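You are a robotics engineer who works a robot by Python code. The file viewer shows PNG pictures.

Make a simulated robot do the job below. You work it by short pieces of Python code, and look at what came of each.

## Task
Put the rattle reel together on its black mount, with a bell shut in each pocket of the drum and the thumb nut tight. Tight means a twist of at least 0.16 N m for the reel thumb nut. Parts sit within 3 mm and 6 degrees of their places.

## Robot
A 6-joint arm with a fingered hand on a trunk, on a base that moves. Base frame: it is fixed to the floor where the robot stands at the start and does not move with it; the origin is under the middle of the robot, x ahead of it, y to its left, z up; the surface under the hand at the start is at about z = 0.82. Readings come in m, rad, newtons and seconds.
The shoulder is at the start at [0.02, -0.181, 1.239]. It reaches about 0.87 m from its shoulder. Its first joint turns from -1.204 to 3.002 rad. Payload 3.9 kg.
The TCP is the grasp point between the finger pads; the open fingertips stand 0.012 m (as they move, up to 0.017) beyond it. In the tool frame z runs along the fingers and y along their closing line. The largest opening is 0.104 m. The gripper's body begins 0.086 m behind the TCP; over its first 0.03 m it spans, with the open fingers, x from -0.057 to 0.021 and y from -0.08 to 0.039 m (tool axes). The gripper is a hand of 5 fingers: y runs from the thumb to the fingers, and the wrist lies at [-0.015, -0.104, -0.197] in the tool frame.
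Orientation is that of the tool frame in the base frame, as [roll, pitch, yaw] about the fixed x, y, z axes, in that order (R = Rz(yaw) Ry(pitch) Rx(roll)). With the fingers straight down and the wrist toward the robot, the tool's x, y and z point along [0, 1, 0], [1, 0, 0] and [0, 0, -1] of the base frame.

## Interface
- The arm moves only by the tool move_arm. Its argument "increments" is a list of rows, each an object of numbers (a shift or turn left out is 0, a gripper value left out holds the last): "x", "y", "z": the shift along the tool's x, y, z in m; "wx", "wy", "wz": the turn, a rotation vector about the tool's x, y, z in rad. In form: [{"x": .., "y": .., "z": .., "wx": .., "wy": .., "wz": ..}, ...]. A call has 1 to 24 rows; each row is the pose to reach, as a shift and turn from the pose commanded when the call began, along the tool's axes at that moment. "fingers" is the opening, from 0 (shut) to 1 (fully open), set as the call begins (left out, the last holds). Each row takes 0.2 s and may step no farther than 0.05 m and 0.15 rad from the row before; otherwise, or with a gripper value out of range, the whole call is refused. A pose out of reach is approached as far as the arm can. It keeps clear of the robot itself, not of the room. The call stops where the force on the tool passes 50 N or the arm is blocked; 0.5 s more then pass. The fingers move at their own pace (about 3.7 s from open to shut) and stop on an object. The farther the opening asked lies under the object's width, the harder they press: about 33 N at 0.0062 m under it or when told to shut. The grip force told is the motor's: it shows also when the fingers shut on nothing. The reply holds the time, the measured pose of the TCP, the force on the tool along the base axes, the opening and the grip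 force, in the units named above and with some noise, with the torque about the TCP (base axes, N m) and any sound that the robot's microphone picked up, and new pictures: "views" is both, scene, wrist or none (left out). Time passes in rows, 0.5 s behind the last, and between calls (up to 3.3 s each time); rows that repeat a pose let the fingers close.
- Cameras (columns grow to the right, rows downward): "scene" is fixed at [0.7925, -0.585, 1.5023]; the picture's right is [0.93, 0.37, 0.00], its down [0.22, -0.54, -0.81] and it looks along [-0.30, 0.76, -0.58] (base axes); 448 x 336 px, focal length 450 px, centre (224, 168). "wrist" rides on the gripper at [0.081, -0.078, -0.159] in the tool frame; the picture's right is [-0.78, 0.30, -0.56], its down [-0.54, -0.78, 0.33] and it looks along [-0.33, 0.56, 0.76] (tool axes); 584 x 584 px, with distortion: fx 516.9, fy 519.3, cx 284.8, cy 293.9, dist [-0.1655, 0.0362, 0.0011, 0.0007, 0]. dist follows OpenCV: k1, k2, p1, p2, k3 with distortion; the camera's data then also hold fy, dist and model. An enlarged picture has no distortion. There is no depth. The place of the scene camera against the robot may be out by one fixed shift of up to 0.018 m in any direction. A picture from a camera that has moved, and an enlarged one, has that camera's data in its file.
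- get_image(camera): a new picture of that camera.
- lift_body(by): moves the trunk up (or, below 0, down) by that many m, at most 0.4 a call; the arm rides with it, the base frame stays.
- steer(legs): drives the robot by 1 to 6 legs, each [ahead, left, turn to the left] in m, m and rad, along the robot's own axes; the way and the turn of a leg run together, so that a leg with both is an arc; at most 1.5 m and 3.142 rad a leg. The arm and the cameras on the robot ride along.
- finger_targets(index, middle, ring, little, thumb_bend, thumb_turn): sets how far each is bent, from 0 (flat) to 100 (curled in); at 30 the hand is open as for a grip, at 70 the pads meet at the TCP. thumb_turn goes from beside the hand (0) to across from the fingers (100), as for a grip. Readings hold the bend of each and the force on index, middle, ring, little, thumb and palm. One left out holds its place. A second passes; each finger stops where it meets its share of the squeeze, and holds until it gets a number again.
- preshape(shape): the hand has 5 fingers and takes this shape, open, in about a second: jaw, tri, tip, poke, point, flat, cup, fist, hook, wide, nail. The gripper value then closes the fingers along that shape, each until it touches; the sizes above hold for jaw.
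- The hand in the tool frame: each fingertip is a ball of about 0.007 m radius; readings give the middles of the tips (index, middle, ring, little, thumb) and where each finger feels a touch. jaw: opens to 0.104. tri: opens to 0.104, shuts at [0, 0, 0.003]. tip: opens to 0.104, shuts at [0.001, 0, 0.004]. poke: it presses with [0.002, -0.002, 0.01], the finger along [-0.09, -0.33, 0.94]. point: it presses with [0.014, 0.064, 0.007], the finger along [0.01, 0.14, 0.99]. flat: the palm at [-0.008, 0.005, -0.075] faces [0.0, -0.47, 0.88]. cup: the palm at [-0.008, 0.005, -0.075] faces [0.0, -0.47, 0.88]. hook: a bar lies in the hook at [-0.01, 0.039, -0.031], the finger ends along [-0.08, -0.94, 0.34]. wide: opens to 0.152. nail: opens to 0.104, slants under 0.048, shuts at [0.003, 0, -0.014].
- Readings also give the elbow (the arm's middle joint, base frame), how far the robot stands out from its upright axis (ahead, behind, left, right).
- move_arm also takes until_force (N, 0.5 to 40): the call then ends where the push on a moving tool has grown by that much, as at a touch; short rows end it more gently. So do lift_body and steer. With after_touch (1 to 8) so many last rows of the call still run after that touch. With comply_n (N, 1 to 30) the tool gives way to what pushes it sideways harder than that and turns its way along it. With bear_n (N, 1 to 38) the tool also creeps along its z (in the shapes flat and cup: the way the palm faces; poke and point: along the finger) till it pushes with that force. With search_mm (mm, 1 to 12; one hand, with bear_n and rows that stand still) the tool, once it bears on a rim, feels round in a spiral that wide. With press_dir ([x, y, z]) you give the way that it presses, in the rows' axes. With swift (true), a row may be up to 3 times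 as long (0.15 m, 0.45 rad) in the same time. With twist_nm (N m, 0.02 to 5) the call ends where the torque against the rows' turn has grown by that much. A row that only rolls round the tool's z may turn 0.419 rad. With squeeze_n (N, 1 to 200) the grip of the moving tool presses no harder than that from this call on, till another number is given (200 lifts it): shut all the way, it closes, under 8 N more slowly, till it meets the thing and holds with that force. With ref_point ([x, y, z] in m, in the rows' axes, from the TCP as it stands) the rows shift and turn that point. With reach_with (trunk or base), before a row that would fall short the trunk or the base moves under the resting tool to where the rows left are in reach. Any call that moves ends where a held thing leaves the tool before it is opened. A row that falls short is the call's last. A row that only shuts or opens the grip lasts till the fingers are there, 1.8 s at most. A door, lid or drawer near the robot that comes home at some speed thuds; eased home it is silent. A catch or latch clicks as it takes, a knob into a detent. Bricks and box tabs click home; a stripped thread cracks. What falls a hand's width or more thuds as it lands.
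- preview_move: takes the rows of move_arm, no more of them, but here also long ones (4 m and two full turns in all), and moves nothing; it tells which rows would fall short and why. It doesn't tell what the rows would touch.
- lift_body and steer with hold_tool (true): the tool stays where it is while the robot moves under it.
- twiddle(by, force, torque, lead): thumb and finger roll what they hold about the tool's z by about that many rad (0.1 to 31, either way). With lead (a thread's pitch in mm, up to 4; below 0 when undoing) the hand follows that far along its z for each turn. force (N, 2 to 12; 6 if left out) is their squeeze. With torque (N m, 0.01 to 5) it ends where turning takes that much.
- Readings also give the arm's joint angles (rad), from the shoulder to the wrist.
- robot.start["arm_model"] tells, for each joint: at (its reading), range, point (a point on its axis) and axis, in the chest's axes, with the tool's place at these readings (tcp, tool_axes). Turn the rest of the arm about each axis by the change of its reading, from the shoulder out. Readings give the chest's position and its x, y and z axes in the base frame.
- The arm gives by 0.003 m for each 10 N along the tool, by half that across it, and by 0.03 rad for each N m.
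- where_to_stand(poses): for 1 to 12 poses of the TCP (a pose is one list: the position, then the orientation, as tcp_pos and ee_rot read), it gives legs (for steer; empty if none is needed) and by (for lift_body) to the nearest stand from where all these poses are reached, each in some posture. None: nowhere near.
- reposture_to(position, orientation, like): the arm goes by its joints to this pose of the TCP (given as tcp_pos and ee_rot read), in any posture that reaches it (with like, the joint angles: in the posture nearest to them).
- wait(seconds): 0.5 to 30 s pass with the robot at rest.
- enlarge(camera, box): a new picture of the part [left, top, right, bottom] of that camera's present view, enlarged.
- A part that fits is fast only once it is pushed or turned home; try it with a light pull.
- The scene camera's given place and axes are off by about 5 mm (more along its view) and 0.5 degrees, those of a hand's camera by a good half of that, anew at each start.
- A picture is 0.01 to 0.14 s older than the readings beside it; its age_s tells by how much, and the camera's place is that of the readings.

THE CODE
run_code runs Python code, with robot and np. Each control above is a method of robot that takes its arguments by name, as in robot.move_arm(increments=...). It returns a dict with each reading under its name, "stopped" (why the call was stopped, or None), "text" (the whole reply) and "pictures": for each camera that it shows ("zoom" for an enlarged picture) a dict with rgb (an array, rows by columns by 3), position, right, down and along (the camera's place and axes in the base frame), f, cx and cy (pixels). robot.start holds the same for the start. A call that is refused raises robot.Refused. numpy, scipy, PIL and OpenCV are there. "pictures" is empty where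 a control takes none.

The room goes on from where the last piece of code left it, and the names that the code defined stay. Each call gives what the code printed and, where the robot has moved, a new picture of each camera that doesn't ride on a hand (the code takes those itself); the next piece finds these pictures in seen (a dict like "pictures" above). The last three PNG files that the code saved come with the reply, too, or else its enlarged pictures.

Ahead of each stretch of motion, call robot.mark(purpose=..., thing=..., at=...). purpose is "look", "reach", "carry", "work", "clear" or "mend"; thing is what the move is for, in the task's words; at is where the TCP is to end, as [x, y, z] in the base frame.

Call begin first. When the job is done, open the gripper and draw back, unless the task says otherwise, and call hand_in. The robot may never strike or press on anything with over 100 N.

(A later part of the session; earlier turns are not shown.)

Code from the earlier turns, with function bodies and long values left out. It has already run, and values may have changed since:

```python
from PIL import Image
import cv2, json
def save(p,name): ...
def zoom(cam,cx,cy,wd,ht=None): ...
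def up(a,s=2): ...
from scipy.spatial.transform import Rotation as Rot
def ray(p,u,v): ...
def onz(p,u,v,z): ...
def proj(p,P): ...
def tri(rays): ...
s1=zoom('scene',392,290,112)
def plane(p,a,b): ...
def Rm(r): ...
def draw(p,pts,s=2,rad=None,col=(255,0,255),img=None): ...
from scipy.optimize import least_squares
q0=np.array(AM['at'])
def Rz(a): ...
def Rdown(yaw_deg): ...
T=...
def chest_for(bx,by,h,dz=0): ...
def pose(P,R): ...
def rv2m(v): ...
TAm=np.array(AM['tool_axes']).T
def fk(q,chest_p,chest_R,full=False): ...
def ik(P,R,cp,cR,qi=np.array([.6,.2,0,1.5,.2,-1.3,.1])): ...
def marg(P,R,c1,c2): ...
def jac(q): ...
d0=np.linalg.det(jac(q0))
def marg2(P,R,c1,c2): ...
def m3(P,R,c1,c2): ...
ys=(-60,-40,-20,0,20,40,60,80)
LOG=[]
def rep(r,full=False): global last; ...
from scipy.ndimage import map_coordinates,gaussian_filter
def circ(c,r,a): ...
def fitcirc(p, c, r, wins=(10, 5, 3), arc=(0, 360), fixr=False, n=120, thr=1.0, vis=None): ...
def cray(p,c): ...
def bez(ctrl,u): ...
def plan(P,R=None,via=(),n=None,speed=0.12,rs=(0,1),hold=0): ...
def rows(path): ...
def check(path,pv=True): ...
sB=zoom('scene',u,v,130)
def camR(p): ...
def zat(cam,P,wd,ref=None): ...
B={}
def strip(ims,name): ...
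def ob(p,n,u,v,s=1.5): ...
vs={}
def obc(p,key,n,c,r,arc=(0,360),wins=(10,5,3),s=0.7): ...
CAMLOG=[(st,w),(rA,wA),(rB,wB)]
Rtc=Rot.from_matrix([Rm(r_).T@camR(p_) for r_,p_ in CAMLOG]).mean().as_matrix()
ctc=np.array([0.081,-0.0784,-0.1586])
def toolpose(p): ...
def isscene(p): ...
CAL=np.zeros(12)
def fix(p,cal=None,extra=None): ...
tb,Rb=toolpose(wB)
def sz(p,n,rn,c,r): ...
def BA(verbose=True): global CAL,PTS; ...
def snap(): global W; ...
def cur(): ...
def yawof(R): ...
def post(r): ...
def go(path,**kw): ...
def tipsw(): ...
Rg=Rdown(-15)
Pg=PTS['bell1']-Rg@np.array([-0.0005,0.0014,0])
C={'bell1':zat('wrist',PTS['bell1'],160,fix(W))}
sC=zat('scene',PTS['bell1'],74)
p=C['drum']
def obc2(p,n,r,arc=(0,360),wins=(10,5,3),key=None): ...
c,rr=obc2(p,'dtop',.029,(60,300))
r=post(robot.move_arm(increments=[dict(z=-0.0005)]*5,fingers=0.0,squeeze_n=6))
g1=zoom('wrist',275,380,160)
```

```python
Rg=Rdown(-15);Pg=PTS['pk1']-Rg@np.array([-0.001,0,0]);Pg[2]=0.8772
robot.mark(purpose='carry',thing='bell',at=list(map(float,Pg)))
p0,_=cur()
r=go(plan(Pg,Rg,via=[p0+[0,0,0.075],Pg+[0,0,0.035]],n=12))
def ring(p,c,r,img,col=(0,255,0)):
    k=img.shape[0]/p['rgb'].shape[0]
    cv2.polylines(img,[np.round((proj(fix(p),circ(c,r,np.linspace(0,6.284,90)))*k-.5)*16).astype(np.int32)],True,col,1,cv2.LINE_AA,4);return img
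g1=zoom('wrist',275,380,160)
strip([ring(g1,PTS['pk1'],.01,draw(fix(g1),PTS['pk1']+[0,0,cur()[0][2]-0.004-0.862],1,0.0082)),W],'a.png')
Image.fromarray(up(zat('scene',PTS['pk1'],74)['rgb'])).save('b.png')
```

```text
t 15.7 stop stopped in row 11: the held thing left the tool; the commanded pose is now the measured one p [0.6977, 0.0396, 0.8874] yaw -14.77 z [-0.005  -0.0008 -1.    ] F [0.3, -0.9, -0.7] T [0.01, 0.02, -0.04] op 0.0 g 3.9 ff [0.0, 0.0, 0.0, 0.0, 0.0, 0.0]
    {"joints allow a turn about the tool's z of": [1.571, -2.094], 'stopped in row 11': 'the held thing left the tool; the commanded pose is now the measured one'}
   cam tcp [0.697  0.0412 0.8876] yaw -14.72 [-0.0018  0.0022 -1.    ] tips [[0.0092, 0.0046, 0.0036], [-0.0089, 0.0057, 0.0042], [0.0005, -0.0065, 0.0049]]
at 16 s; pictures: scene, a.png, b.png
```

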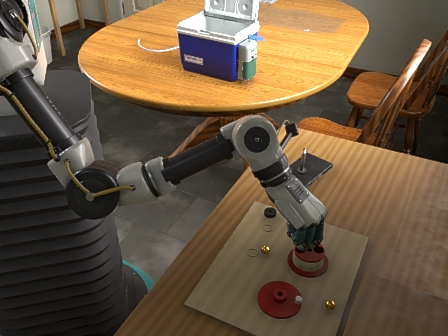

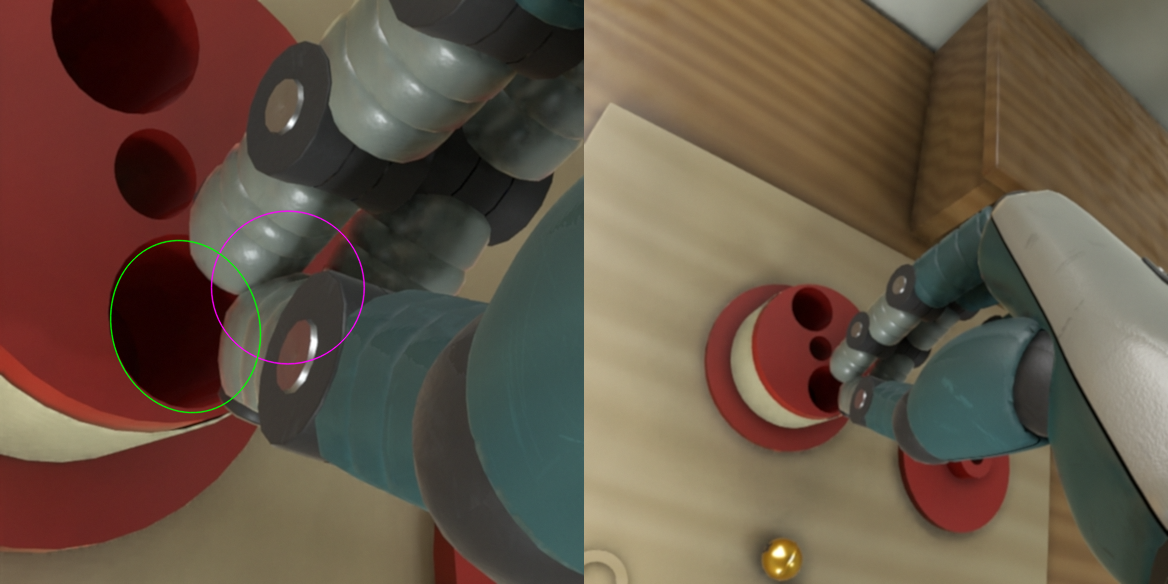

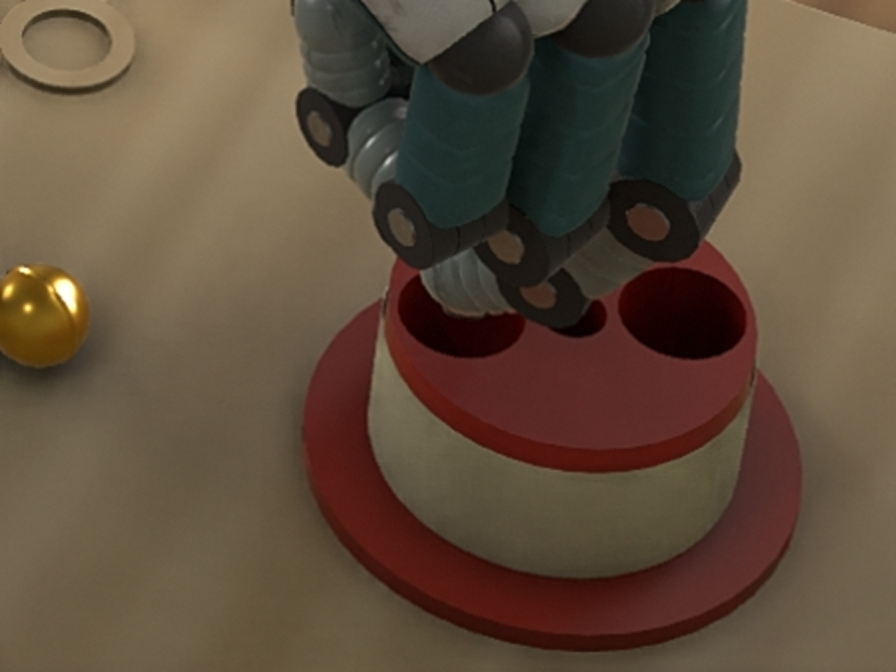

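```python
print(r['text'])
def fitball(p,u,v,rp):
    img=gaussian_filter(np.asarray(p['rgb']).astype(float),(1,1,0));sat=(img[...,0]-img[...,2])/(img[...,0]+img[...,2]+10)
    for win in (0.3*rp,0.12*rp):
        pts=[];s=np.arange(rp-win,rp+win,.25)
        for a in np.linspace(0,6.283,90,endpoint=False):
            x=u+s*np.cos(a);y=v+s*np.sin(a);g=-np.gradient(gaussian_filter(map_coordinates(sat,[y-.5,x-.5],order=1),3));k=g.argmax();pts.append((x[k],y[k]))
        pts=np.array(pts);so=least_squares(lambda z:np.linalg.norm(pts-z[:2],axis=1)-z[2],[u,v,rp],loss='cauchy',f_scale=1.5);u,v,rp=so.x
    return u,v,rp
bw=zoom('wrist',197,540,88);bs=zoom('scene',265,250,64)
X=onz(fix(W),197,559,0.836);print(X)
a=fitball(bw,*proj(fix(bw),X)[0],0.0082*bw['f']/0.205);b=fitball(bs,*proj(fix(bs),X)[0],28);print(a,b)
print(onz(fix(bw),a[0],a[1],.836),onz(fix(bs),b[0],b[1],.836),tri([ray(fix(bw),*a[:2]),ray(fix(bs),*b[:2])]))
strip([bw,cv2.resize(np.asarray(bs['rgb']),(779,584))],'a.png')
def ontool(p,u,v,pose_,x):
    o,d=ray(fix(p),u,v);t,R=pose_;o=R.T@(o-t);d=R.T@d;return o+d*(x-o[0])/d[0]
print('B idx PIP',ontool(B['plate'],1083-584,125,(tb,Rb),0.019),'DIP',ontool(B['plate'],938-584,268,(tb,Rb),0.017))
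print('B mid PIP',ontool(sB,583/2,362/2,(tb,Rb),-0.013),'DIP',ontool(sB,538/2,412/2,(tb,Rb),-0.015),'MCP',ontool(sB,565/2,180/2,(tb,Rb),-0.003))
print('ring PIP',ontool(sB,447/2,360/2,(tb,Rb),-0.032),'little PIP',ontool(sB,377/2,352/2,(tb,Rb),-0.048))
dz=zat('scene',PTS['dtop'],64);print(fitcirc(fix(dz),PTS['dtop'],.029,arc=(-110,-20)),fitcirc(fix(dz),PTS['pk2'],.01),PTS['pk2'])
```

```text
clock: 15.7
tcp_pos: [0.6977, 0.0396, 0.8874]
ee_rot: [-3.137, 0.002, 1.313]
contact_force: [0.3, -0.9, -0.7]
ft_torque: [0.01, 0.02, -0.04]
opening: 0.0
grasp_force: 3.9
shape: tri
bend: [70.0, 70.0, 96.0, 96.0, 70.0, 100.0]
finger forces: [0.0, 0.0, 0.0, 0.0, 0.0, 0.0]
fingertips: [[0.0092, 0.0046, 0.0036], [-0.0089, 0.0057, 0.0042], [-0.0253, -0.0083, -0.0561], [-0.0361, -0.0079, -0.0622], [0.0005, -0.0065, 0.0049]]
joint angles: [0.435, 0.452, 0.0, 1.541, -0.038, -1.506, 0.803]
elbow: [0.3214, -0.054, 0.9764]
joints allow a turn about the tool's z of: [1.571, -2.094]
trunk travel left (down, up): [-0.343, 0.114]
robot x, y, heading: [-0.0026, 0.1095, 0.636]
stands out: [0.563, 0.32, 0.286, 0.529]
chest position: [-0.0152, 0.0949, 1.2394]
chest axes: [[0.8023, 0.5957, -0.0372], [-0.596, 0.803, 0.003], [0.0317, 0.0197, 0.9993]]
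stopped in row 11: the held thing left the tool; the commanded pose is now the measured one
[0.6293 0.0422 0.836 ]
(np.float64(299.96404647189775), np.float64(404.0402263636761), np.float64(129.1127081399035)) (np.float64(227.6153627199949), np.float64(167.83248768868108), np.float64(28.88099533416253))
[0.6294 0.0419 0.836 ] [0.6287 0.0411 0.836 ] (array([0.629 , 0.0416, 0.8356]), [np.float64(0.0003799453327395071), np.float64(0.00037994533273949576)])
B idx PIP [ 0.019   0.0379 -0.0358] DIP [ 0.017   0.0324 -0.0107]
B mid PIP [-0.013   0.0489 -0.0273] DIP [-0.015   0.0383 -0.0036] MCP [-0.003   0.0343 -0.0732]
ring PIP [-0.032   0.0212 -0.0264] little PIP [-0.048   0.0111 -0.0366]
(array([0.7135, 0.0491, 0.862 ]), np.float64(0.028817154795152223), '22/30') (array([0.73  , 0.0556, 0.862 ]), np.float64(0.01005401897822048), '117/120') [0.73   0.0557 0.862 ]
at 16 s; pictures: a.png
```

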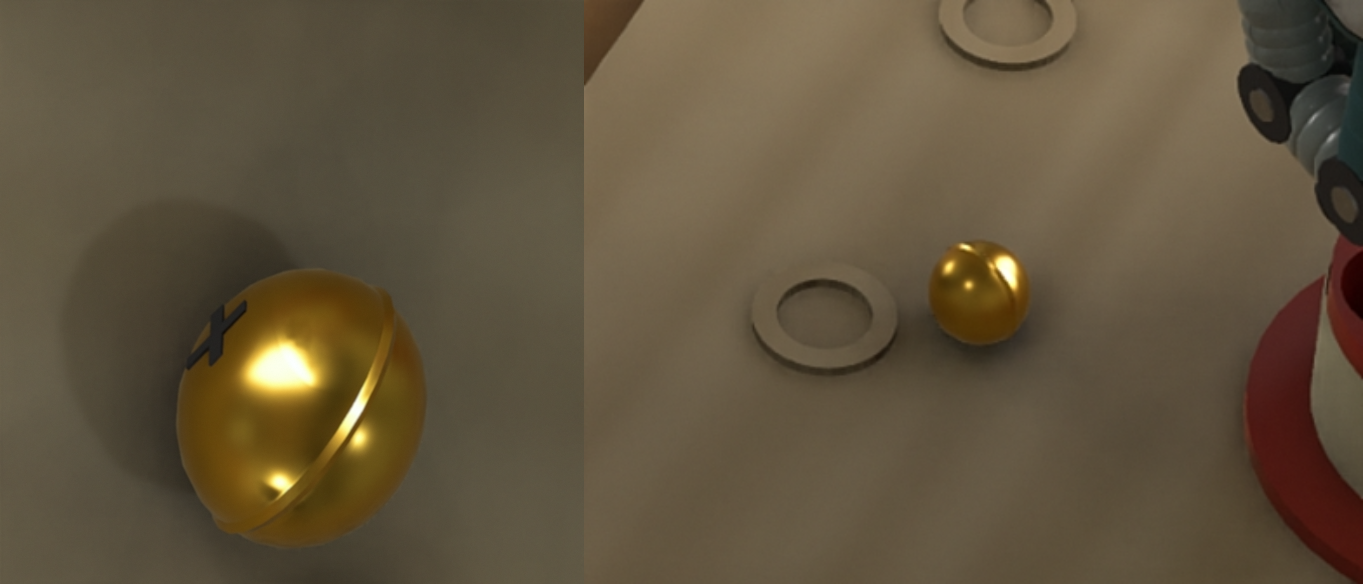

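```python
bell=np.array([0.6292,0.0417,0.836]);Rg=Rdown(-30);Pg=bell-Rg@np.array([-0.0003,0.0005,0]);Pg[2]=0.8425
robot.mark(purpose='mend',thing='bell',at=[float(Pg[0]),float(Pg[1]),0.840])
hi=np.r_[Pg[:2],0.893]
r=go(plan(Pg,Rg,via=[hi+[0.005,0,0],hi-[0.004,0,0]],n=10,rs=(0,0.7)),fingers=0.25)
def ballpos(X):
    q=zat('wrist',X,110,fix(snap()));F=fix(q);a=fitball(q,*proj(F,X)[0],0.0082*q['f']/((X-F['position'])@F['along']))
    return onz(F,a[0],a[1],X[2]),q
X,q=ballpos(bell);p,R=cur();print(X,'in tool',R.T@(X-p));strip([draw(fix(q),X,1,0.0082),W],'a.png')
```

```text
t 18.8 stop None p [0.6282, 0.04, 0.8434] yaw -29.95 z [-0.0036  0.0009 -1.    ] F [-0.3, -0.9, 0.2] T [-0.02, -0.04, 0.01] op 0.0244 g 0.1 ff [0.0, 0.1, 0.0, 0.1, 0.1, 0.0]
    {"joints allow a turn about the tool's z of": [0.873, -2.793]}
   cam tcp [0.6269 0.0405 0.8446] yaw -29.85 [-0.0005 -0.0021 -1.    ] tips [[0.0089, 0.0196, 0.003], [-0.0078, 0.0195, 0.0042], [0.0002, -0.022, 0.0031]]
[0.6288 0.0391 0.836 ] in tool [-0.0003  0.0024  0.0086]
at 19 s; pictures: scene, a.png
```

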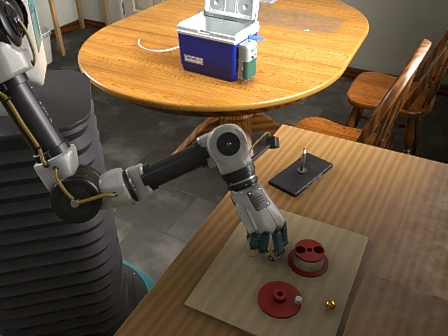

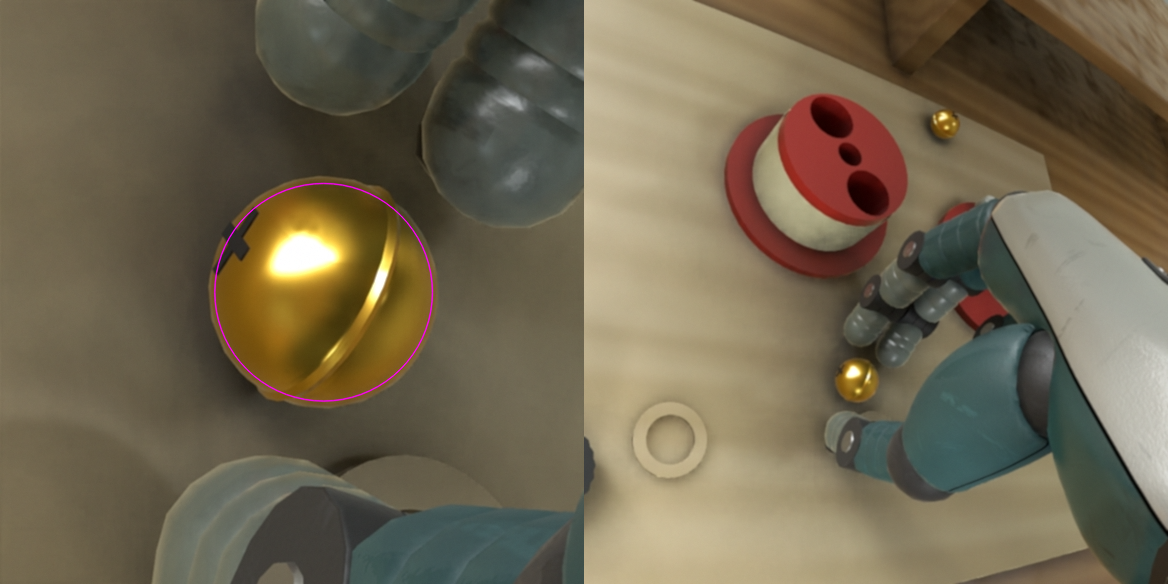

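```python
q=zat('wrist',PTS['dtop'],150,fix(W));F=fix(q)
print(fitcirc(F,PTS['dtop'],.029,arc=(60,300)),fitcirc(F,PTS['pk1'],.01),PTS['dtop'],PTS['pk1'])
q2=zat('wrist',PTS['ring'],110,fix(W));print(fitcirc(fix(q2),PTS['ring'],.012,wins=(20,8,3)),PTS['ring'])
print(W['age_s'])
for l,p_ in CAMLOG: print(toolpose(p_)[1].T@(np.array(l['tcp_pos'])-toolpose(p_)[0]),Rot.from_matrix(toolpose(p_)[1].T@Rm(l)).as_rotvec(), toolpose(p_)[1].T@(fk(np.array(l['joint angles']),np.array(l['chest position']),np.array(l['chest axes']).T)[0]-toolpose(p_)[0]))
```

```text
(array([0.7151, 0.0467, 0.862 ]), np.float64(0.029419285131003947), '76/80') (array([0.6981, 0.0414, 0.862 ]), np.float64(0.009692291695291675), '17/120') [0.7137 0.0492 0.862 ] [0.6974 0.0427 0.862 ]
(array([0.6112, 0.1108, 0.83  ]), np.float64(0.012169498809209985), '120/120') [0.6114 0.1119 0.83  ]
0.024
[ 0.0001  0.0014 -0.0012] [0.0003 0.0016 0.0004] [ 0.0035 -0.0005 -0.0032]
[-0.001   0.0003 -0.0011] [ 0.0003 -0.0015  0.0005] [ 0.0027  0.0002 -0.0034]
[0.0003 0.0018 0.0003] [-0.0006 -0.0002 -0.0009] [ 0.0004 -0.001  -0.002 ]
[-0.0008  0.0002  0.    ] [-0.0002  0.0008 -0.002 ] [ 0.0004 -0.0012 -0.0032]
[-0.      0.0012 -0.0016] [ 0.0002  0.0027 -0.0019] [ 0.0014 -0.0017 -0.0032]
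[-0.      0.0011 -0.0017] [ 0.0008  0.0031 -0.002 ] [ 0.0012 -0.0017 -0.0033]
[-0.0013  0.0011  0.0002] [ 0.0023 -0.0037  0.0009] [ 0.0005 -0.0018 -0.0032]
[0.0002 0.0014 0.0012] [0.0042 0.0011 0.0018] [ 0.001  -0.0017 -0.0011]
at 19 s; pictures: 080_zoom.png, 081_zoom.png
```

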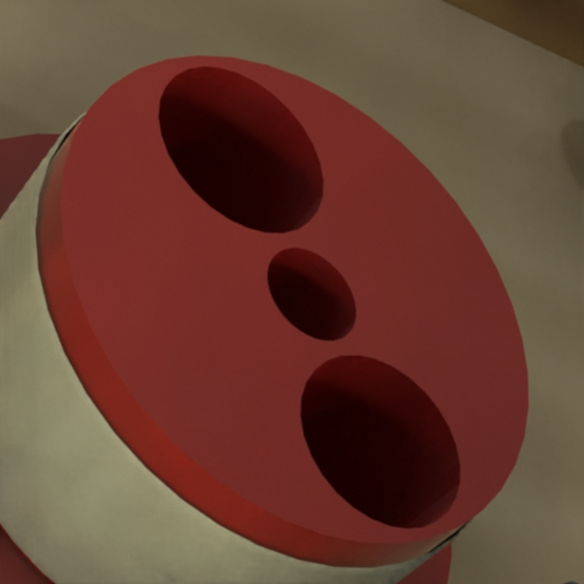

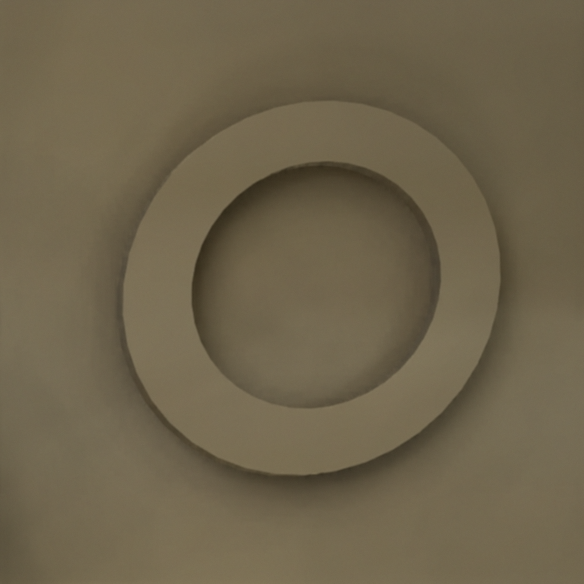

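```python
ctc=ctc+np.array([0.0002,-0.0005,0.0002]); CAL[6:9]=CAL[6:9]+Rtc.T@np.array([0,0,0])
ctc=np.array([0.081,-0.0784,-0.1586])
FKOFF=np.array([0.0008,-0.0015,-0.0026])
def fkpose(l=None):
    l=l or last
    p,R=fk(np.array(l['joint angles']),np.array(l['chest position']),np.array(l['chest axes']).T);return p-R@FKOFF
def cur():
    p,R=toolpose(snap());R2=Rm(last);p2=np.array(last['tcp_pos'])-R@np.array([-0.0003,0.001,-0.0003])
    return 0.25*p+0.25*p2+0.5*fkpose(),Rot.from_matrix([R,R2]).mean().as_matrix()
def post(r):
    rep(r);p,R=cur();CAMLOG.append((LOG[-1],{k:v for k,v in W.items() if k!='rgb'}))
    print('   est',p,'cam',toolpose(W)[0],'fk',fkpose(),'yaw %.2f'%yawof(R),R[:,2],'tips',[r['fingertips'][i] for i in (0,1,4)]);return r
print(cur()[0])
r=post(robot.move_arm(increments=[dict(z=0.0006*k,x=min(0.0003*k,0.0008),y=min(0.0002*k,0.0006)) for k in range(1,9)],until_force=2.0))
r=post(robot.move_arm(increments=[dict(z=0.0)]*2,fingers=0.0,squeeze_n=2.5))
g1=zoom('wrist',275,380,110);strip([g1,W],'a.png')
```

```text
[0.627  0.0407 0.8435]
t 20.9 stop stopped in row 8: the force on the tool changed by as much as was asked; the commanded pose now lies on the row's line, as far along as the tool got p [0.6293, 0.041, 0.8401] yaw -29.95 z [-0.0036  0.0009 -1.    ] F [0.2, -0.2, 0.2] T [-0.04, -0.03, -0.02] op 0.0245 g 0.0 ff [0.0, 0.1, 0.0, 0.0, 0.1, 0.0]
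    {"joints allow a turn about the tool's z of": [1.047, -2.793], 'stopped in row 8': "the force on the tool changed by as much as was asked; the commanded pose now lies on the row's line, as far along as the tool got"}
   est [0.6286 0.0411 0.8405] cam [0.6285 0.0422 0.8408] fk [0.6286 0.0402 0.8407] yaw -29.94 [-0.0029 -0.0001 -1.    ] tips [[0.0089, 0.0196, 0.003], [-0.0078, 0.0195, 0.0042], [0.0002, -0.022, 0.0031]]
t 22.2 stop None p [0.6293, 0.0412, 0.8404] yaw -29.95 z [-0.0019 -0.0001 -1.    ] F [-0.1, -1.0, 0.6] T [-0.01, 0.02, 0.02] op 0.0074 g 2.7 ff [1.3, 2.0, 0.0, 0.0, 3.3, 0.0]
    {'mean force': [-0.1, 0.03, 0.65], 'touch': [[0.005, 0.008, 0.0046], [-0.0064, 0.0068, 0.0048], None, None, [-0.0002, -0.0069, 0.0049]], "joints allow a turn about the tool's z of": [1.047, -2.793]}
   est [0.6284 0.0416 0.8409] cam [0.6285 0.0425 0.8411] fk [0.6283 0.041  0.8412] yaw -29.94 [-0.0016 -0.0007 -1.    ] tips [[0.0087, 0.0123, 0.0038], [-0.0093, 0.0117, 0.0046], [0.0003, -0.0128, 0.0022]]
at 22 s; pictures: scene, a.png
```

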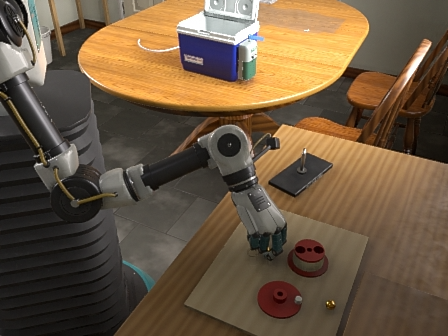

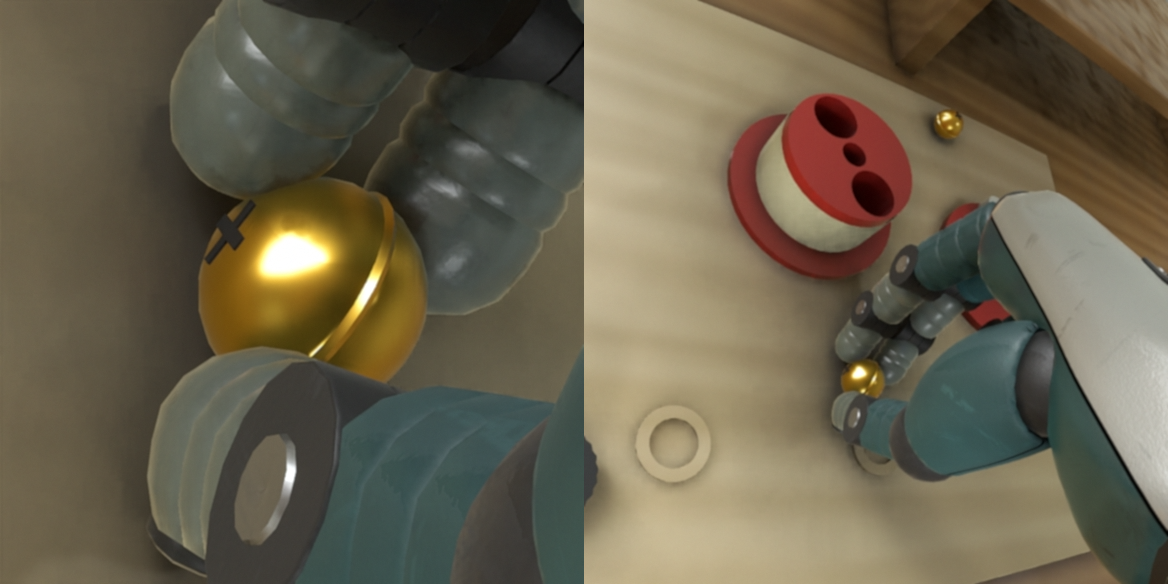

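```python
Rg=Rdown(-30);Pg=PTS['pk1']-Rg@np.array([-0.0003,0.001,0]);Pg[2]=0.8765
robot.mark(purpose='carry',thing='bell',at=list(map(float,Pg)))
p0,_=cur()
r=go(plan(Pg,Rg,via=[p0+[0,0,0.06],Pg+[-0.015,0,0.025]],n=8))
g1=zoom('wrist',275,380,160)
strip([ring(g1,PTS['pk1'],.01,draw(fix(g1),PTS['pk1']+[0,0,cur()[0][2]-0.0045-0.862],1,0.0085)),W],'a.png')
```

```text
t 24.4 stop None p [0.6985, 0.0425, 0.8756] yaw -29.95 z [-0.0036  0.0009 -1.    ] F [0.3, 0.5, -0.2] T [-0.02, -0.01, 0.02] op 0.0075 g 2.9 ff [1.2, 2.1, 0.0, 0.0, 2.8, 0.0]
    {'touch': [[0.0048, 0.0076, 0.0057], [-0.0063, 0.0082, 0.0063], None, None, [-0.001, -0.0066, 0.0048]], "joints allow a turn about the tool's z of": [1.222, -2.269]}
   est [0.6977 0.0414 0.8762] cam [0.6984 0.0404 0.877 ] fk [0.6973 0.041  0.8762] yaw -29.98 [-0.0023 -0.0004 -1.    ] tips [[0.0087, 0.0123, 0.0038], [-0.0093, 0.0117, 0.0046], [0.0003, -0.0128, 0.0022]]
at 24 s; pictures: scene, a.png
```

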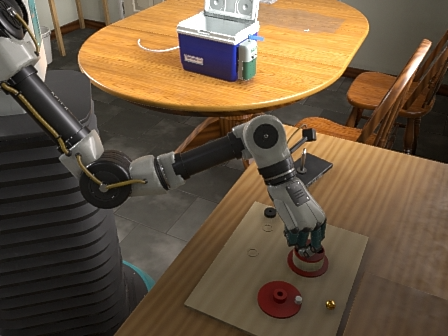

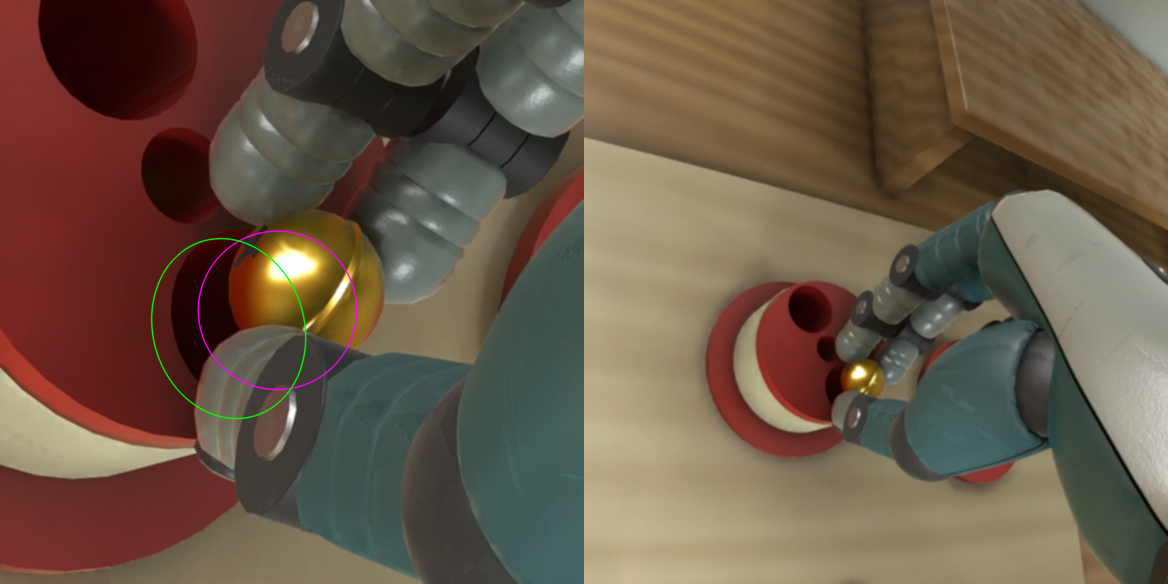

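```python
r=post(robot.move_arm(increments=[dict(x=0.0005,y=-0.001,z=0.0005)]*3,fingers=0.25));print(r['text'][-300:])
g1=zoom('wrist',260,365,160);strip([g1,W],'a.png')
```

```text
t 25.5 stop None p [0.6981, 0.041, 0.8764] yaw -29.95 z [-0.0036  0.0009 -1.    ] F [0.6, 0.2, -0.9] T [0.0, 0.02, 0.03] op 0.0243 g 0.0 ff [0.0, 0.1, 0.0, 0.1, 0.1, 0.1]
    {'mean force': [0.26, 0.21, -0.17], "joints allow a turn about the tool's z of": [1.222, -2.269]}
   est [0.6976 0.0422 0.8769] cam [0.6977 0.0433 0.877 ] fk [0.6977 0.0418 0.8772] yaw -29.96 [-0.0027 -0.0004 -1.    ] tips [[0.0091, 0.0196, 0.0041], [-0.009, 0.0219, 0.0044], [-0.0002, -0.0219, 0.0028]]
ut the tool's z of: [1.222, -2.269]
trunk travel left (down, up): [-0.343, 0.114]
robot x, y, heading: [-0.0026, 0.1095, 0.636]
stands out: [0.562, 0.32, 0.286, 0.531]
chest position: [-0.0154, 0.0938, 1.2391]
chest axes: [[0.8023, 0.5957, -0.037], [-0.5961, 0.8029, 0.003], [0.0315, 0.0196, 0.9993]]
at 26 s; pictures: scene, a.png
```

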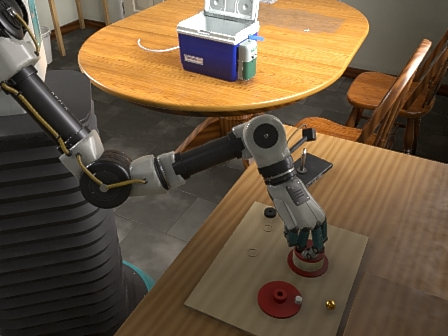

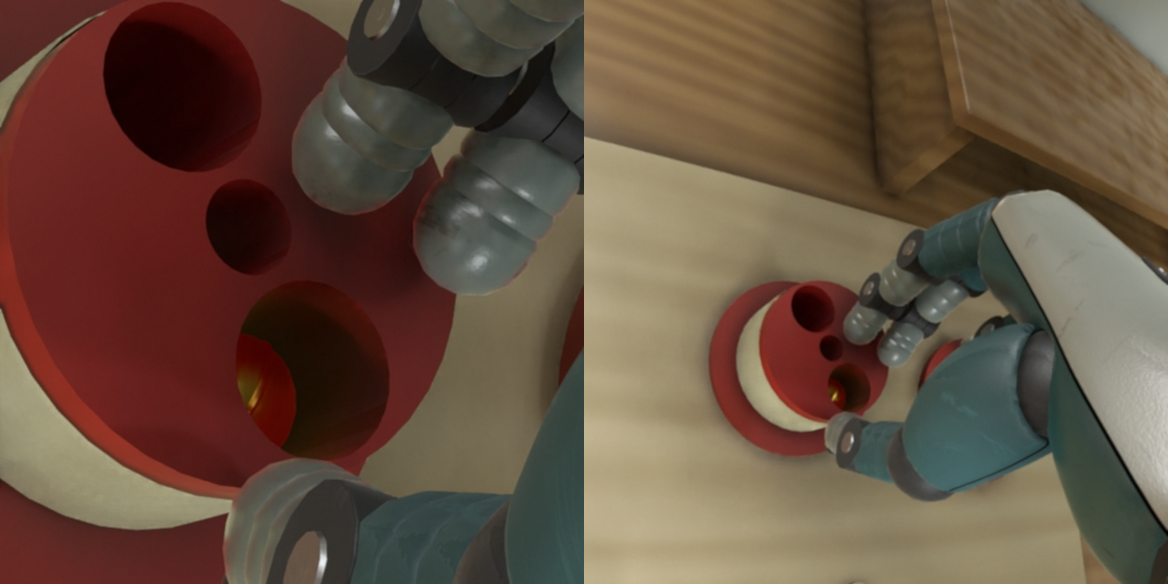

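```python
pe,Re=cur();tw,Rw=toolpose(W)
sh=zat('scene',pe+Re@[0,0.015,-0.045],90);wh=zoom('wrist',360,262,220);ws=zoom('wrist',390,130,220)
HAND=dict(index=[[0.009,0.020,0.004],[0.010,0.030,-0.009],[0.011,0.038,-0.034],[0.013,0.024,-0.078]],middle=[[-0.009,0.021,0.0045],[-0.008,0.035,-0.004],[-0.006,0.046,-0.028],[-0.004,0.028,-0.075]])
def drawhand(p,t,R,s):
    im=up(p['rgb'],s).copy()
    for k,col in (('index',(255,0,255)),('middle',(255,255,0))): draw(fix(p),t+np.array(HAND[k])@R.T,s,0.0085,col,im)
    return im
Image.fromarray(drawhand(sh,pe,Re,2)).save('a.png');strip([drawhand(wh,tw,Rw,1),ws],'b.png')
print('panel foot',onz(fix(B['bell2']),730-584,95,.82),onz(fix(B['bell2']),835-584,162,.82))
o,d=ray(fix(B['shelf']),1486-1168,50);t=((PTS['shelf']-o)[:2]@d[:2])/(d[:2]@d[:2]);print('slab bottom',o+t*d)
```

```text
panel foot [ 0.8261 -0.0244  0.82  ] [ 0.8251 -0.0392  0.82  ]
slab bottom [ 0.8172 -0.0119  0.8998]
at 26 s; pictures: a.png, b.png
```

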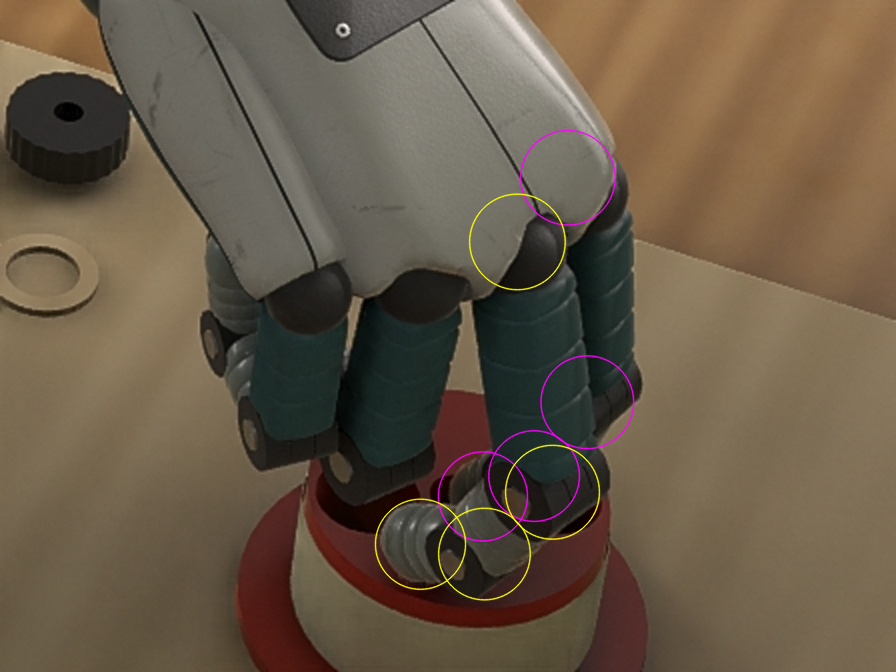

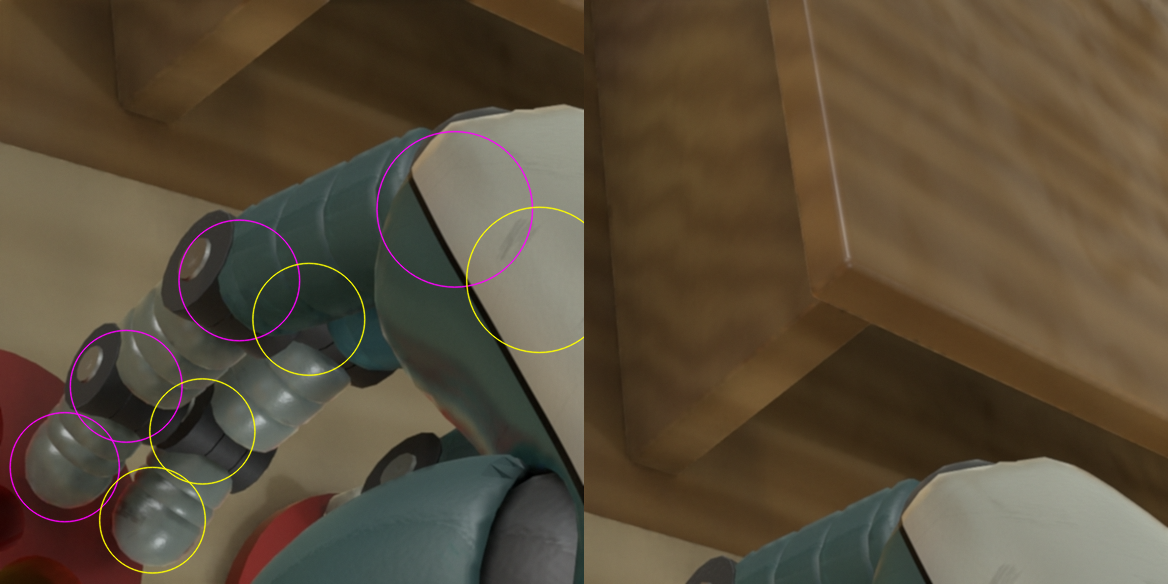

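```python
print(tri([ray(fix(s1),229/2,187/2),ray(fix(ws),847-584,263)]))
SC=tri([ray(fix(s1),229/2,187/2),ray(fix(ws),847-584,263)])[0]
o,d=ray(fix(ws),812-584,296);t=((SC-o)[:2]@d[:2])/(d[:2]@d[:2]);print('slab bottom',o+t*d)
e2=onz(fix(s1),68/2,670/2,SC[2]);e1=onz(fix(s1),226/2,187/2,SC[2]);print(e1,e2)
ed=(e2-e1)/np.linalg.norm(e2-e1);sn=np.array([-ed[1],ed[0],0]);print(sn,(e1-PTS['bell2'])@sn)
HAND['index'][3]=[0.014,0.026,-0.076]
HP=np.vstack([np.linspace(np.array(v[i]),np.array(v[i+1]),12) for v in HAND.values() for i in range(3)])
def clear(P,R):
    X=P+HP@R.T;a=np.maximum((e1-X)@sn,0);b=np.maximum(np.maximum(X[:,2]-SC[2],SC[2]-0.012-X[:,2]),0);c=np.maximum((e1-X)@ed,0)
    d1=np.sqrt(a*a+b*b+c*c)
    a=np.maximum((e1-X)@sn+0.009,0);b=np.maximum(X[:,2]-SC[2],0);s=(X-e1)@ed;c=np.maximum(np.maximum(0.01-s,s-0.028),0)
    return min(d1.min(),np.sqrt(a*a+b*b+c*c).min())-0.011
c1=np.array(last['chest position']);c2=np.array(last['chest axes']).T
def Rlean(yaw,tilt): return rv2m(np.cross([0,0,1.],-sn)*np.radians(tilt))@Rdown(yaw)
for tilt in (0,4,7,10):
    q=np.array(last['joint angles']);o=[]
    for yaw in (-30,-45,-55,-62,-70,-78):
        R=Rlean(yaw,tilt);P=PTS['bell2']-R@[0,0.001,0.004];q,e=ik(P,R,c1,c2,q);J=jac(q)
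        o.append('%d: c%.1f e%.1f q3 %.2f s%.1f|'%(yaw,clear(P,R)*1e3,e*1e3,q[3],np.sign(np.linalg.det(J)*d0)*np.linalg.svd(J)[1][-1]*100))
    print(tilt,' '.join(o))
```

```text
(array([ 0.8177, -0.0122,  0.9097]), [np.float64(2.484537459308011e-05), np.float64(2.4845374592956758e-05)])
slab bottom [ 0.8173 -0.0125  0.8995]
[ 0.8171 -0.0124  0.9097] [ 0.8065 -0.1422  0.9097]
[ 0.9967 -0.0815  0.    ] 0.03849295125173551
0 -30: c-5.4 e0.0 q3 0.95 s8.2| -45: c-3.8 e0.0 q3 0.78 s4.1| -55: c-1.6 e0.0 q3 0.62 s1.3| -62: c0.4 e0.0 q3 0.45 s0.8| -70: c3.3 e3.3 q3 0.10 s-0.4| -78: c6.7 e14.4 q3 0.10 s-0.3|
4 -30: c-1.9 e0.0 q3 1.02 s7.0| -45: c-0.2 e0.0 q3 0.88 s-1.8| -55: c2.2 e0.0 q3 0.74 s-2.6| -62: c4.4 e0.0 q3 0.62 s-1.8| -70: c7.4 e0.0 q3 0.41 s-0.6| -78: c10.9 e4.8 q3 0.09 s-0.4|
7 -30: c0.6 e0.0 q3 1.07 s6.0| -45: c2.5 e0.0 q3 0.93 s-6.9| -55: c5.0 e0.0 q3 0.81 s-5.8| -62: c7.3 e0.0 q3 0.70 s-4.3| -70: c10.3 e0.0 q3 0.55 s-2.4| -78: c13.8 e0.0 q3 0.27 s-0.7|
10 -30: c2.9 e0.0 q3 1.10 s5.3| -45: c5.0 e0.0 q3 0.98 s-9.6| -55: c7.5 e0.0 q3 0.87 s-8.0| -62: c9.9 e0.0 q3 0.77 s-6.4| -70: c13.0 e0.0 q3 0.64 s-4.4| -78: c16.7 e0.0 q3 0.46 s-2.2|
at 26 s; pictures: none, as the robot has not moved
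```

```python
U,_,Vt=np.linalg.svd(TAm);TAm=U@Vt;d0=np.linalg.det(jac(q0));print(d0,np.linalg.svd(jac(q0))[1])
for tilt in (0,3,5,7):
    q=np.array(last['joint angles']);o=[]
    for yaw in (-30,-45,-55,-62,-66,-70,-74):
        R=Rlean(yaw,tilt);P=PTS['bell2']-R@[0,0.002,0.004];q,e=ik(P,R,c1,c2,q);J=jac(q)
        o.append('%d: c%.1f e%.1f q3 %.2f s%.1f|'%(yaw,clear(P,R)*1e3,e*1e3,q[3],np.sign(np.linalg.det(J)*d0)*np.linalg.svd(J)[1][-1]*100))
    print(tilt,' '.join(o))
print('       ',' '.join('%11d'%y for y in ys))
T['mount']=[.629,.334,.87];T['mounthi']=[.629,.334,.95]
for n,P in T.items(): print('%7s'%n,' '.join(m3(P,Rdown(y),c1,c2) for y in ys))
for yaw,tilt in [(-68,5),(-72,3),(-78,0)]:
    R=Rlean(yaw,tilt);P=PTS['bell2']-R@[0,0.002,0.0045]
    print(yaw,tilt,robot.preview_move(increments=rows(plan(P,R,via=[P+[-0.02,0.01,0.06]],n=12)))['text'])
```

```text
-0.00031059933689425603 [0.7367 0.6097 0.3586 0.1975 0.1657 0.0589]
0 -30: c-4.5 e0.0 q3 0.96 s8.0| -45: c-3.1 e0.0 q3 0.79 s6.6| -55: c-1.0 e0.0 q3 0.62 s5.1| -62: c1.0 e0.0 q3 0.45 s3.4| -66: c2.3 e0.0 q3 0.29 s1.9| -70: c3.7 e3.2 q3 0.10 s-0.0| -74: c5.3 e8.7 q3 0.10 s0.0|
3 -30: c-1.8 e0.0 q3 1.01 s8.7| -45: c-0.3 e0.0 q3 0.86 s7.4| -55: c1.9 e0.0 q3 0.72 s6.1| -62: c4.0 e0.0 q3 0.59 s4.8| -66: c5.4 e0.0 q3 0.49 s3.8| -70: c6.9 e0.0 q3 0.35 s2.5| -74: c8.5 e1.6 q3 0.09 s-0.0|
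5 -30: c-0.1 e0.0 q3 1.04 s9.1| -45: c1.5 e0.0 q3 0.90 s7.9| -55: c3.8 e0.0 q3 0.77 s6.7| -62: c5.9 e0.0 q3 0.65 s5.5| -66: c7.3 e0.0 q3 0.57 s4.7| -70: c8.8 e0.0 q3 0.46 s3.7| -74: c10.4 e0.0 q3 0.32 s2.2|
7 -30: c1.4 e0.0 q3 1.07 s9.4| -45: c3.2 e0.0 q3 0.94 s8.3| -55: c5.6 e0.0 q3 0.81 s7.2| -62: c7.8 e0.0 q3 0.71 s6.1| -66: c9.2 e0.0 q3 0.63 s5.4| -70: c10.8 e0.0 q3 0.55 s4.5| -74: c12.4 e0.0 q3 0.44 s3.5|
                -60         -40         -20           0          20          40          60          80
   drum  0.40/  8.6  0.51/ 10.7  0.62/ 11.7  0.73/ 11.9  0.82/ 11.1  0.83/  9.7  0.74/  8.0  0.56/  5.4
  bell1  0.17/ 10.9  0.35/  9.8  0.56/  8.2  0.62/  6.2  0.29/ -2.3  0.69/  2.8     --       0.91/  5.7
  bell2  0.44/  3.7  0.75/  7.0  0.85/  8.4  0.94/  8.4  0.98/  7.2  0.82/  4.9     --          --     
    nut  0.21/ 12.2  0.36/ 13.7  0.42/ 14.0  0.50/ 13.5  0.61/ 12.8  0.67/ 12.2  0.66/ 12.0  0.56/ 11.3
  mount     --       0.18/  5.9  0.18/  9.1  0.21/ 11.0  0.27/ 12.2  0.34/ 12.6  0.42/ 11.5  0.48/  9.2
mounthi  0.18/  2.7  0.16/  7.7  0.17/ 10.4  0.20/ 12.2  0.26/ 13.2  0.34/ 13.5  0.42/ 12.4  0.40/ 10.4
  plate  0.33/ 10.2  0.47/ 10.5  0.66/  9.8  0.86/  8.6  0.92/  7.4  1.01/  6.8  0.90/  6.5  0.59/  5.3
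bell1hi -0.06/  8.7  0.11/  6.7  0.43/ -4.2     --          --          --          --       0.14/ -1.3
  nuthi  0.01/ 13.5  0.14/ 14.8  0.24/ 13.7  0.30/ 12.0  0.34/ 10.5  0.40/  9.7  0.44/  9.6  0.38/  9.9
platehi  0.15/  9.9  0.29/  9.1  0.48/  7.5  0.75/  5.5  0.57/ -3.6  0.53/ -1.5 -0.48/ -4.4 -0.68/ -5.1
-68 5 every row is in reach
fingertips at the last pose, as now bent (base frame): [[0.791, -0.055, 0.837], [0.774, -0.061, 0.836], [0.744, -0.042, 0.893], [0.732, -0.046, 0.899], [0.767, -0.02, 0.836]]
-72 3 every row is in reach
fingertips at the last pose, as now bent (base frame): [[0.79, -0.056, 0.836], [0.773, -0.061, 0.835], [0.746, -0.04, 0.894], [0.734, -0.044, 0.9], [0.769, -0.019, 0.836]]
-78 0 would fall short: row 10, 11, 12 (row 10: the arm is stretched; short by 0.004 m and 0.017 rad; the last pose is in reach with the trunk moved by -0.15 m; with reach_with the robot looks for a place from which the rows are in reach)
fingertips at the last pose, as now bent (base frame): [[0.789, -0.057, 0.836], [0.771, -0.061, 0.836], [0.75, -0.038, 0.895], [0.738, -0.04, 0.902], [0.771, -0.019, 0.836]]
at 26 s; pictures: scene
```

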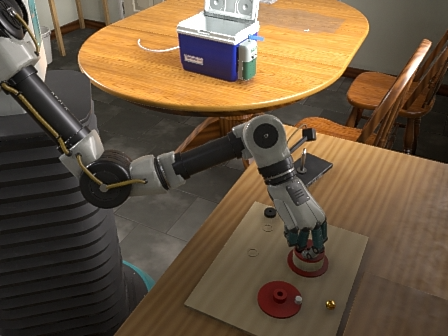

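```python
Rg=Rdown(-68)@rv2m([0,np.radians(4.2),0]);print(Rg[:,2])
b2=PTS['bell2'].copy();b2[2]=0.8363
Pg=b2-Rg@[0.0003,0.0015,0.0044]+[0,0,0.0035]
path=plan(Pg,Rg,via=[[0.715,0.025,0.895],[0.770,-0.040,0.90]],n=13,rs=(0,0.8))
print(np.round([clear(p,R)*1e3 for p,R in path],1));check(path,False)
assert Rg[0,2]>0 and min(clear(p,R) for p,R in path)>0.005
robot.mark(purpose='reach',thing='bell',at=[float(Pg[0]),float(Pg[1]),0.8405])
r=go(path)
X,q=ballpos(b2);p,R=toolpose(W);print(X,'in tool',R.T@(X-p),'by map',cur()[1].T@(b2-cur()[0]),clear(*cur()));strip([draw(fix(q),X,1,0.0085),W],'a.png')
Image.fromarray(up(zat('scene',b2+[0.01,0,0.04],100)['rgb'])).save('b.png')
```

```text
[ 0.0679  0.0274 -0.9973]
[74.3 70.2 64.3 56.3 47.1 38.  28.6 19.7 13.3  8.3  6.6  6.4  6.4]
dq [0.02 0.03 0.04 0.06 0.07 0.09 0.11 0.13 0.14 0.1  0.07 0.04 0.01] 
margin [0.44 0.43 0.42 0.42 0.42 0.42 0.44 0.47 0.51 0.56 0.56 0.52 0.5 ] 
sig [11.88 11.74 11.48 11.08 10.54  9.81  8.88  7.75  6.42  5.47  4.84  4.43  4.29] 
err 0.0011308430495461487 qend [ 0.9   0.42  0.    0.54 -0.39 -1.36  1.6 ]
t 29.5 stop None p [0.773, -0.0401, 0.8432] yaw -67.90 z [ 0.0698  0.0245 -0.9973] F [0.6, 0.0, 1.2] T [0.03, 0.0, -0.01] op 0.0258 g 0.0 ff [0.0, 0.0, 0.0, 0.0, 0.0, 0.0]
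    {"joints allow a turn about the tool's z of": [0.175, -2.269]}
   est [ 0.7722 -0.0395  0.8433] cam [ 0.7744 -0.0391  0.843 ] fk [ 0.7708 -0.0399  0.8437] yaw -67.91 [ 0.0692  0.0252 -0.9973] tips [[0.0092, 0.021, 0.004], [-0.0095, 0.0198, 0.004], [-0.0002, -0.0219, 0.0028]]
[ 0.7776 -0.0421  0.8363] in tool [0.0014 0.0039 0.0069] by map [0.002  0.004  0.0072] 0.009360108413786844
at 30 s; pictures: scene, a.png, b.png
```

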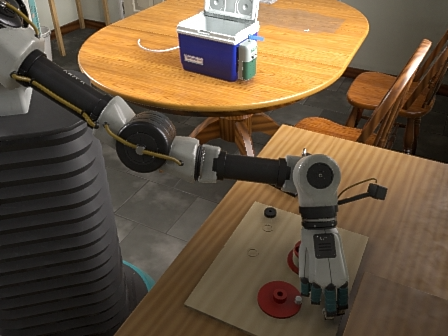

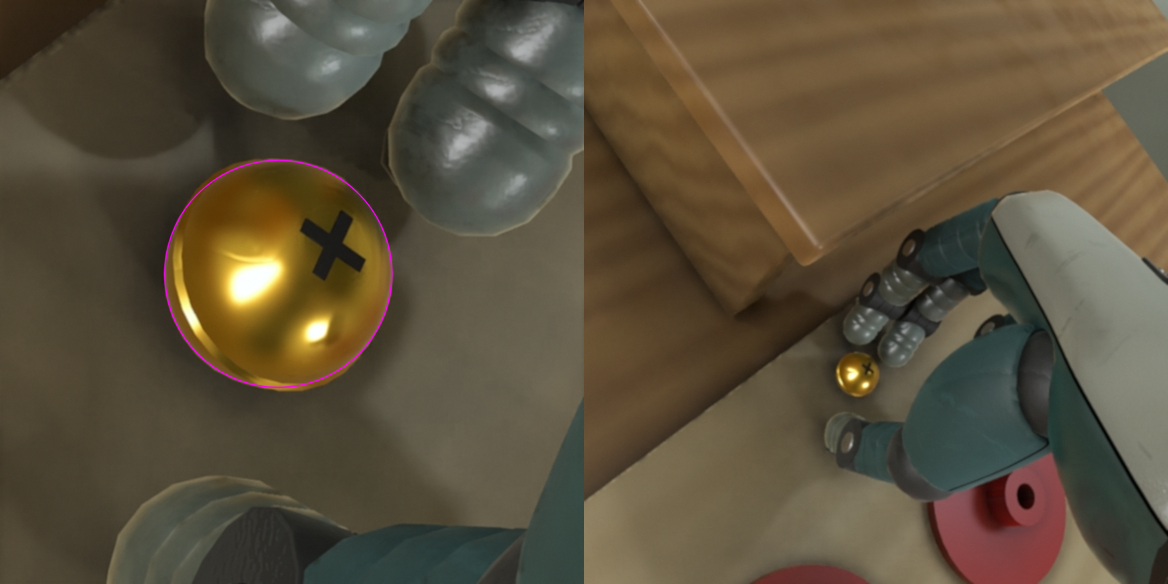

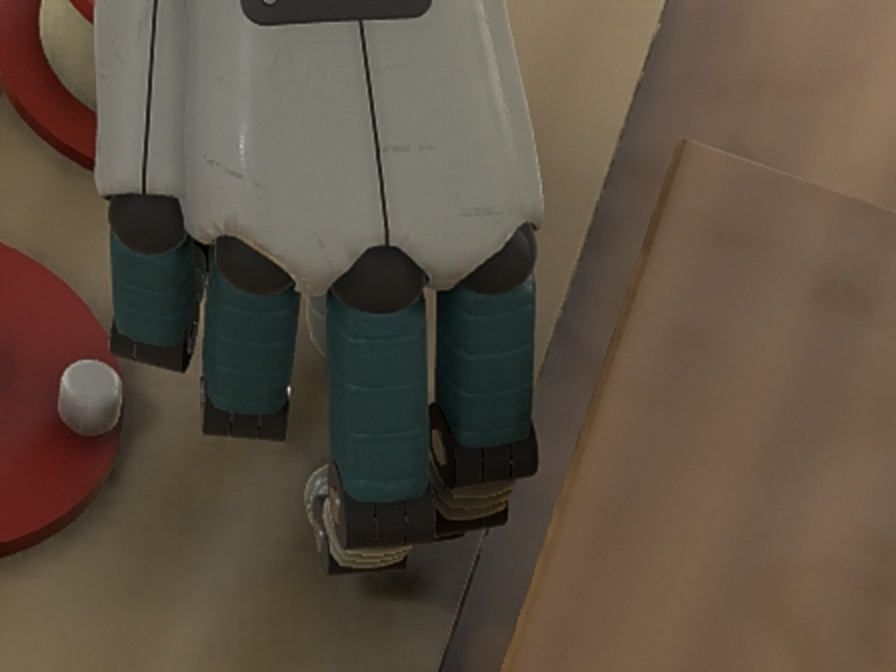

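```python
r=post(robot.move_arm(increments=[dict(z=0.0006*k,x=min(0.0005*k,0.0013),y=min(0.0009*k,0.0026)) for k in range(1,9)],until_force=2.0))
X,q=ballpos(b2);p,R=toolpose(W);print('in tool',R.T@(X-p))
r=post(robot.move_arm(increments=[dict(z=0.0)]*2,fingers=0.0,squeeze_n=2.5))
g1=zoom('wrist',275,380,110);strip([q,g1],'a.png')
```

```text
t 31.8 stop stopped in row 8: the force on the tool changed by as much as was asked; the commanded pose now lies on the row's line, as far along as the tool got p [0.7763, -0.0419, 0.8417] yaw -67.85 z [ 0.0706  0.0227 -0.9972] F [-0.1, -0.8, 2.3] T [-0.05, 0.01, 0.0] op 0.0247 g 0.2 ff [0.0, 2.4, 0.0, 0.0, 0.0, 0.1]
    {'touch': [None, [-0.0118, 0.0178, 0.0125], None, None, None], "joints allow a turn about the tool's z of": [0.0, -2.094], 'stopped in row 8': "the force on the tool changed by as much as was asked; the commanded pose now lies on the row's line, as far along as the tool got"}
   est [ 0.7752 -0.0416  0.8413] cam [ 0.7755 -0.0412  0.8413] fk [ 0.7745 -0.0423  0.8413] yaw -67.90 [ 0.0701  0.0235 -0.9973] tips [[0.0092, 0.021, 0.004], [-0.0079, 0.0194, 0.0047], [-0.0002, -0.0219, 0.0028]]
in tool [-0.0014  0.0011  0.005 ]
t 33.1 stop None p [0.777, -0.0408, 0.8396] yaw -67.90 z [ 0.0698  0.0245 -0.9973] F [0.5, -0.6, 2.1] T [-0.02, 0.0, 0.04] op 0.0077 g 2.7 ff [1.6, 3.9, 0.1, 0.0, 3.3, 0.1]
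    {'mean force': [0.27, -0.69, 2.4], 'touch': [[0.0055, 0.0082, 0.0045], [-0.0094, 0.0084, 0.0076], None, None, [0.0, -0.0058, 0.0027]], "joints allow a turn about the tool's z of": [0.0, -2.094]}
   est [ 0.7757 -0.0408  0.8409] cam [ 0.7762 -0.0405  0.8413] fk [ 0.7749 -0.0415  0.8414] yaw -67.92 [ 0.0693  0.0254 -0.9973] tips [[0.0089, 0.0117, 0.004], [-0.0086, 0.0134, 0.0041], [0.0001, -0.0116, 0.0032]]
at 33 s; pictures: scene, a.png
```

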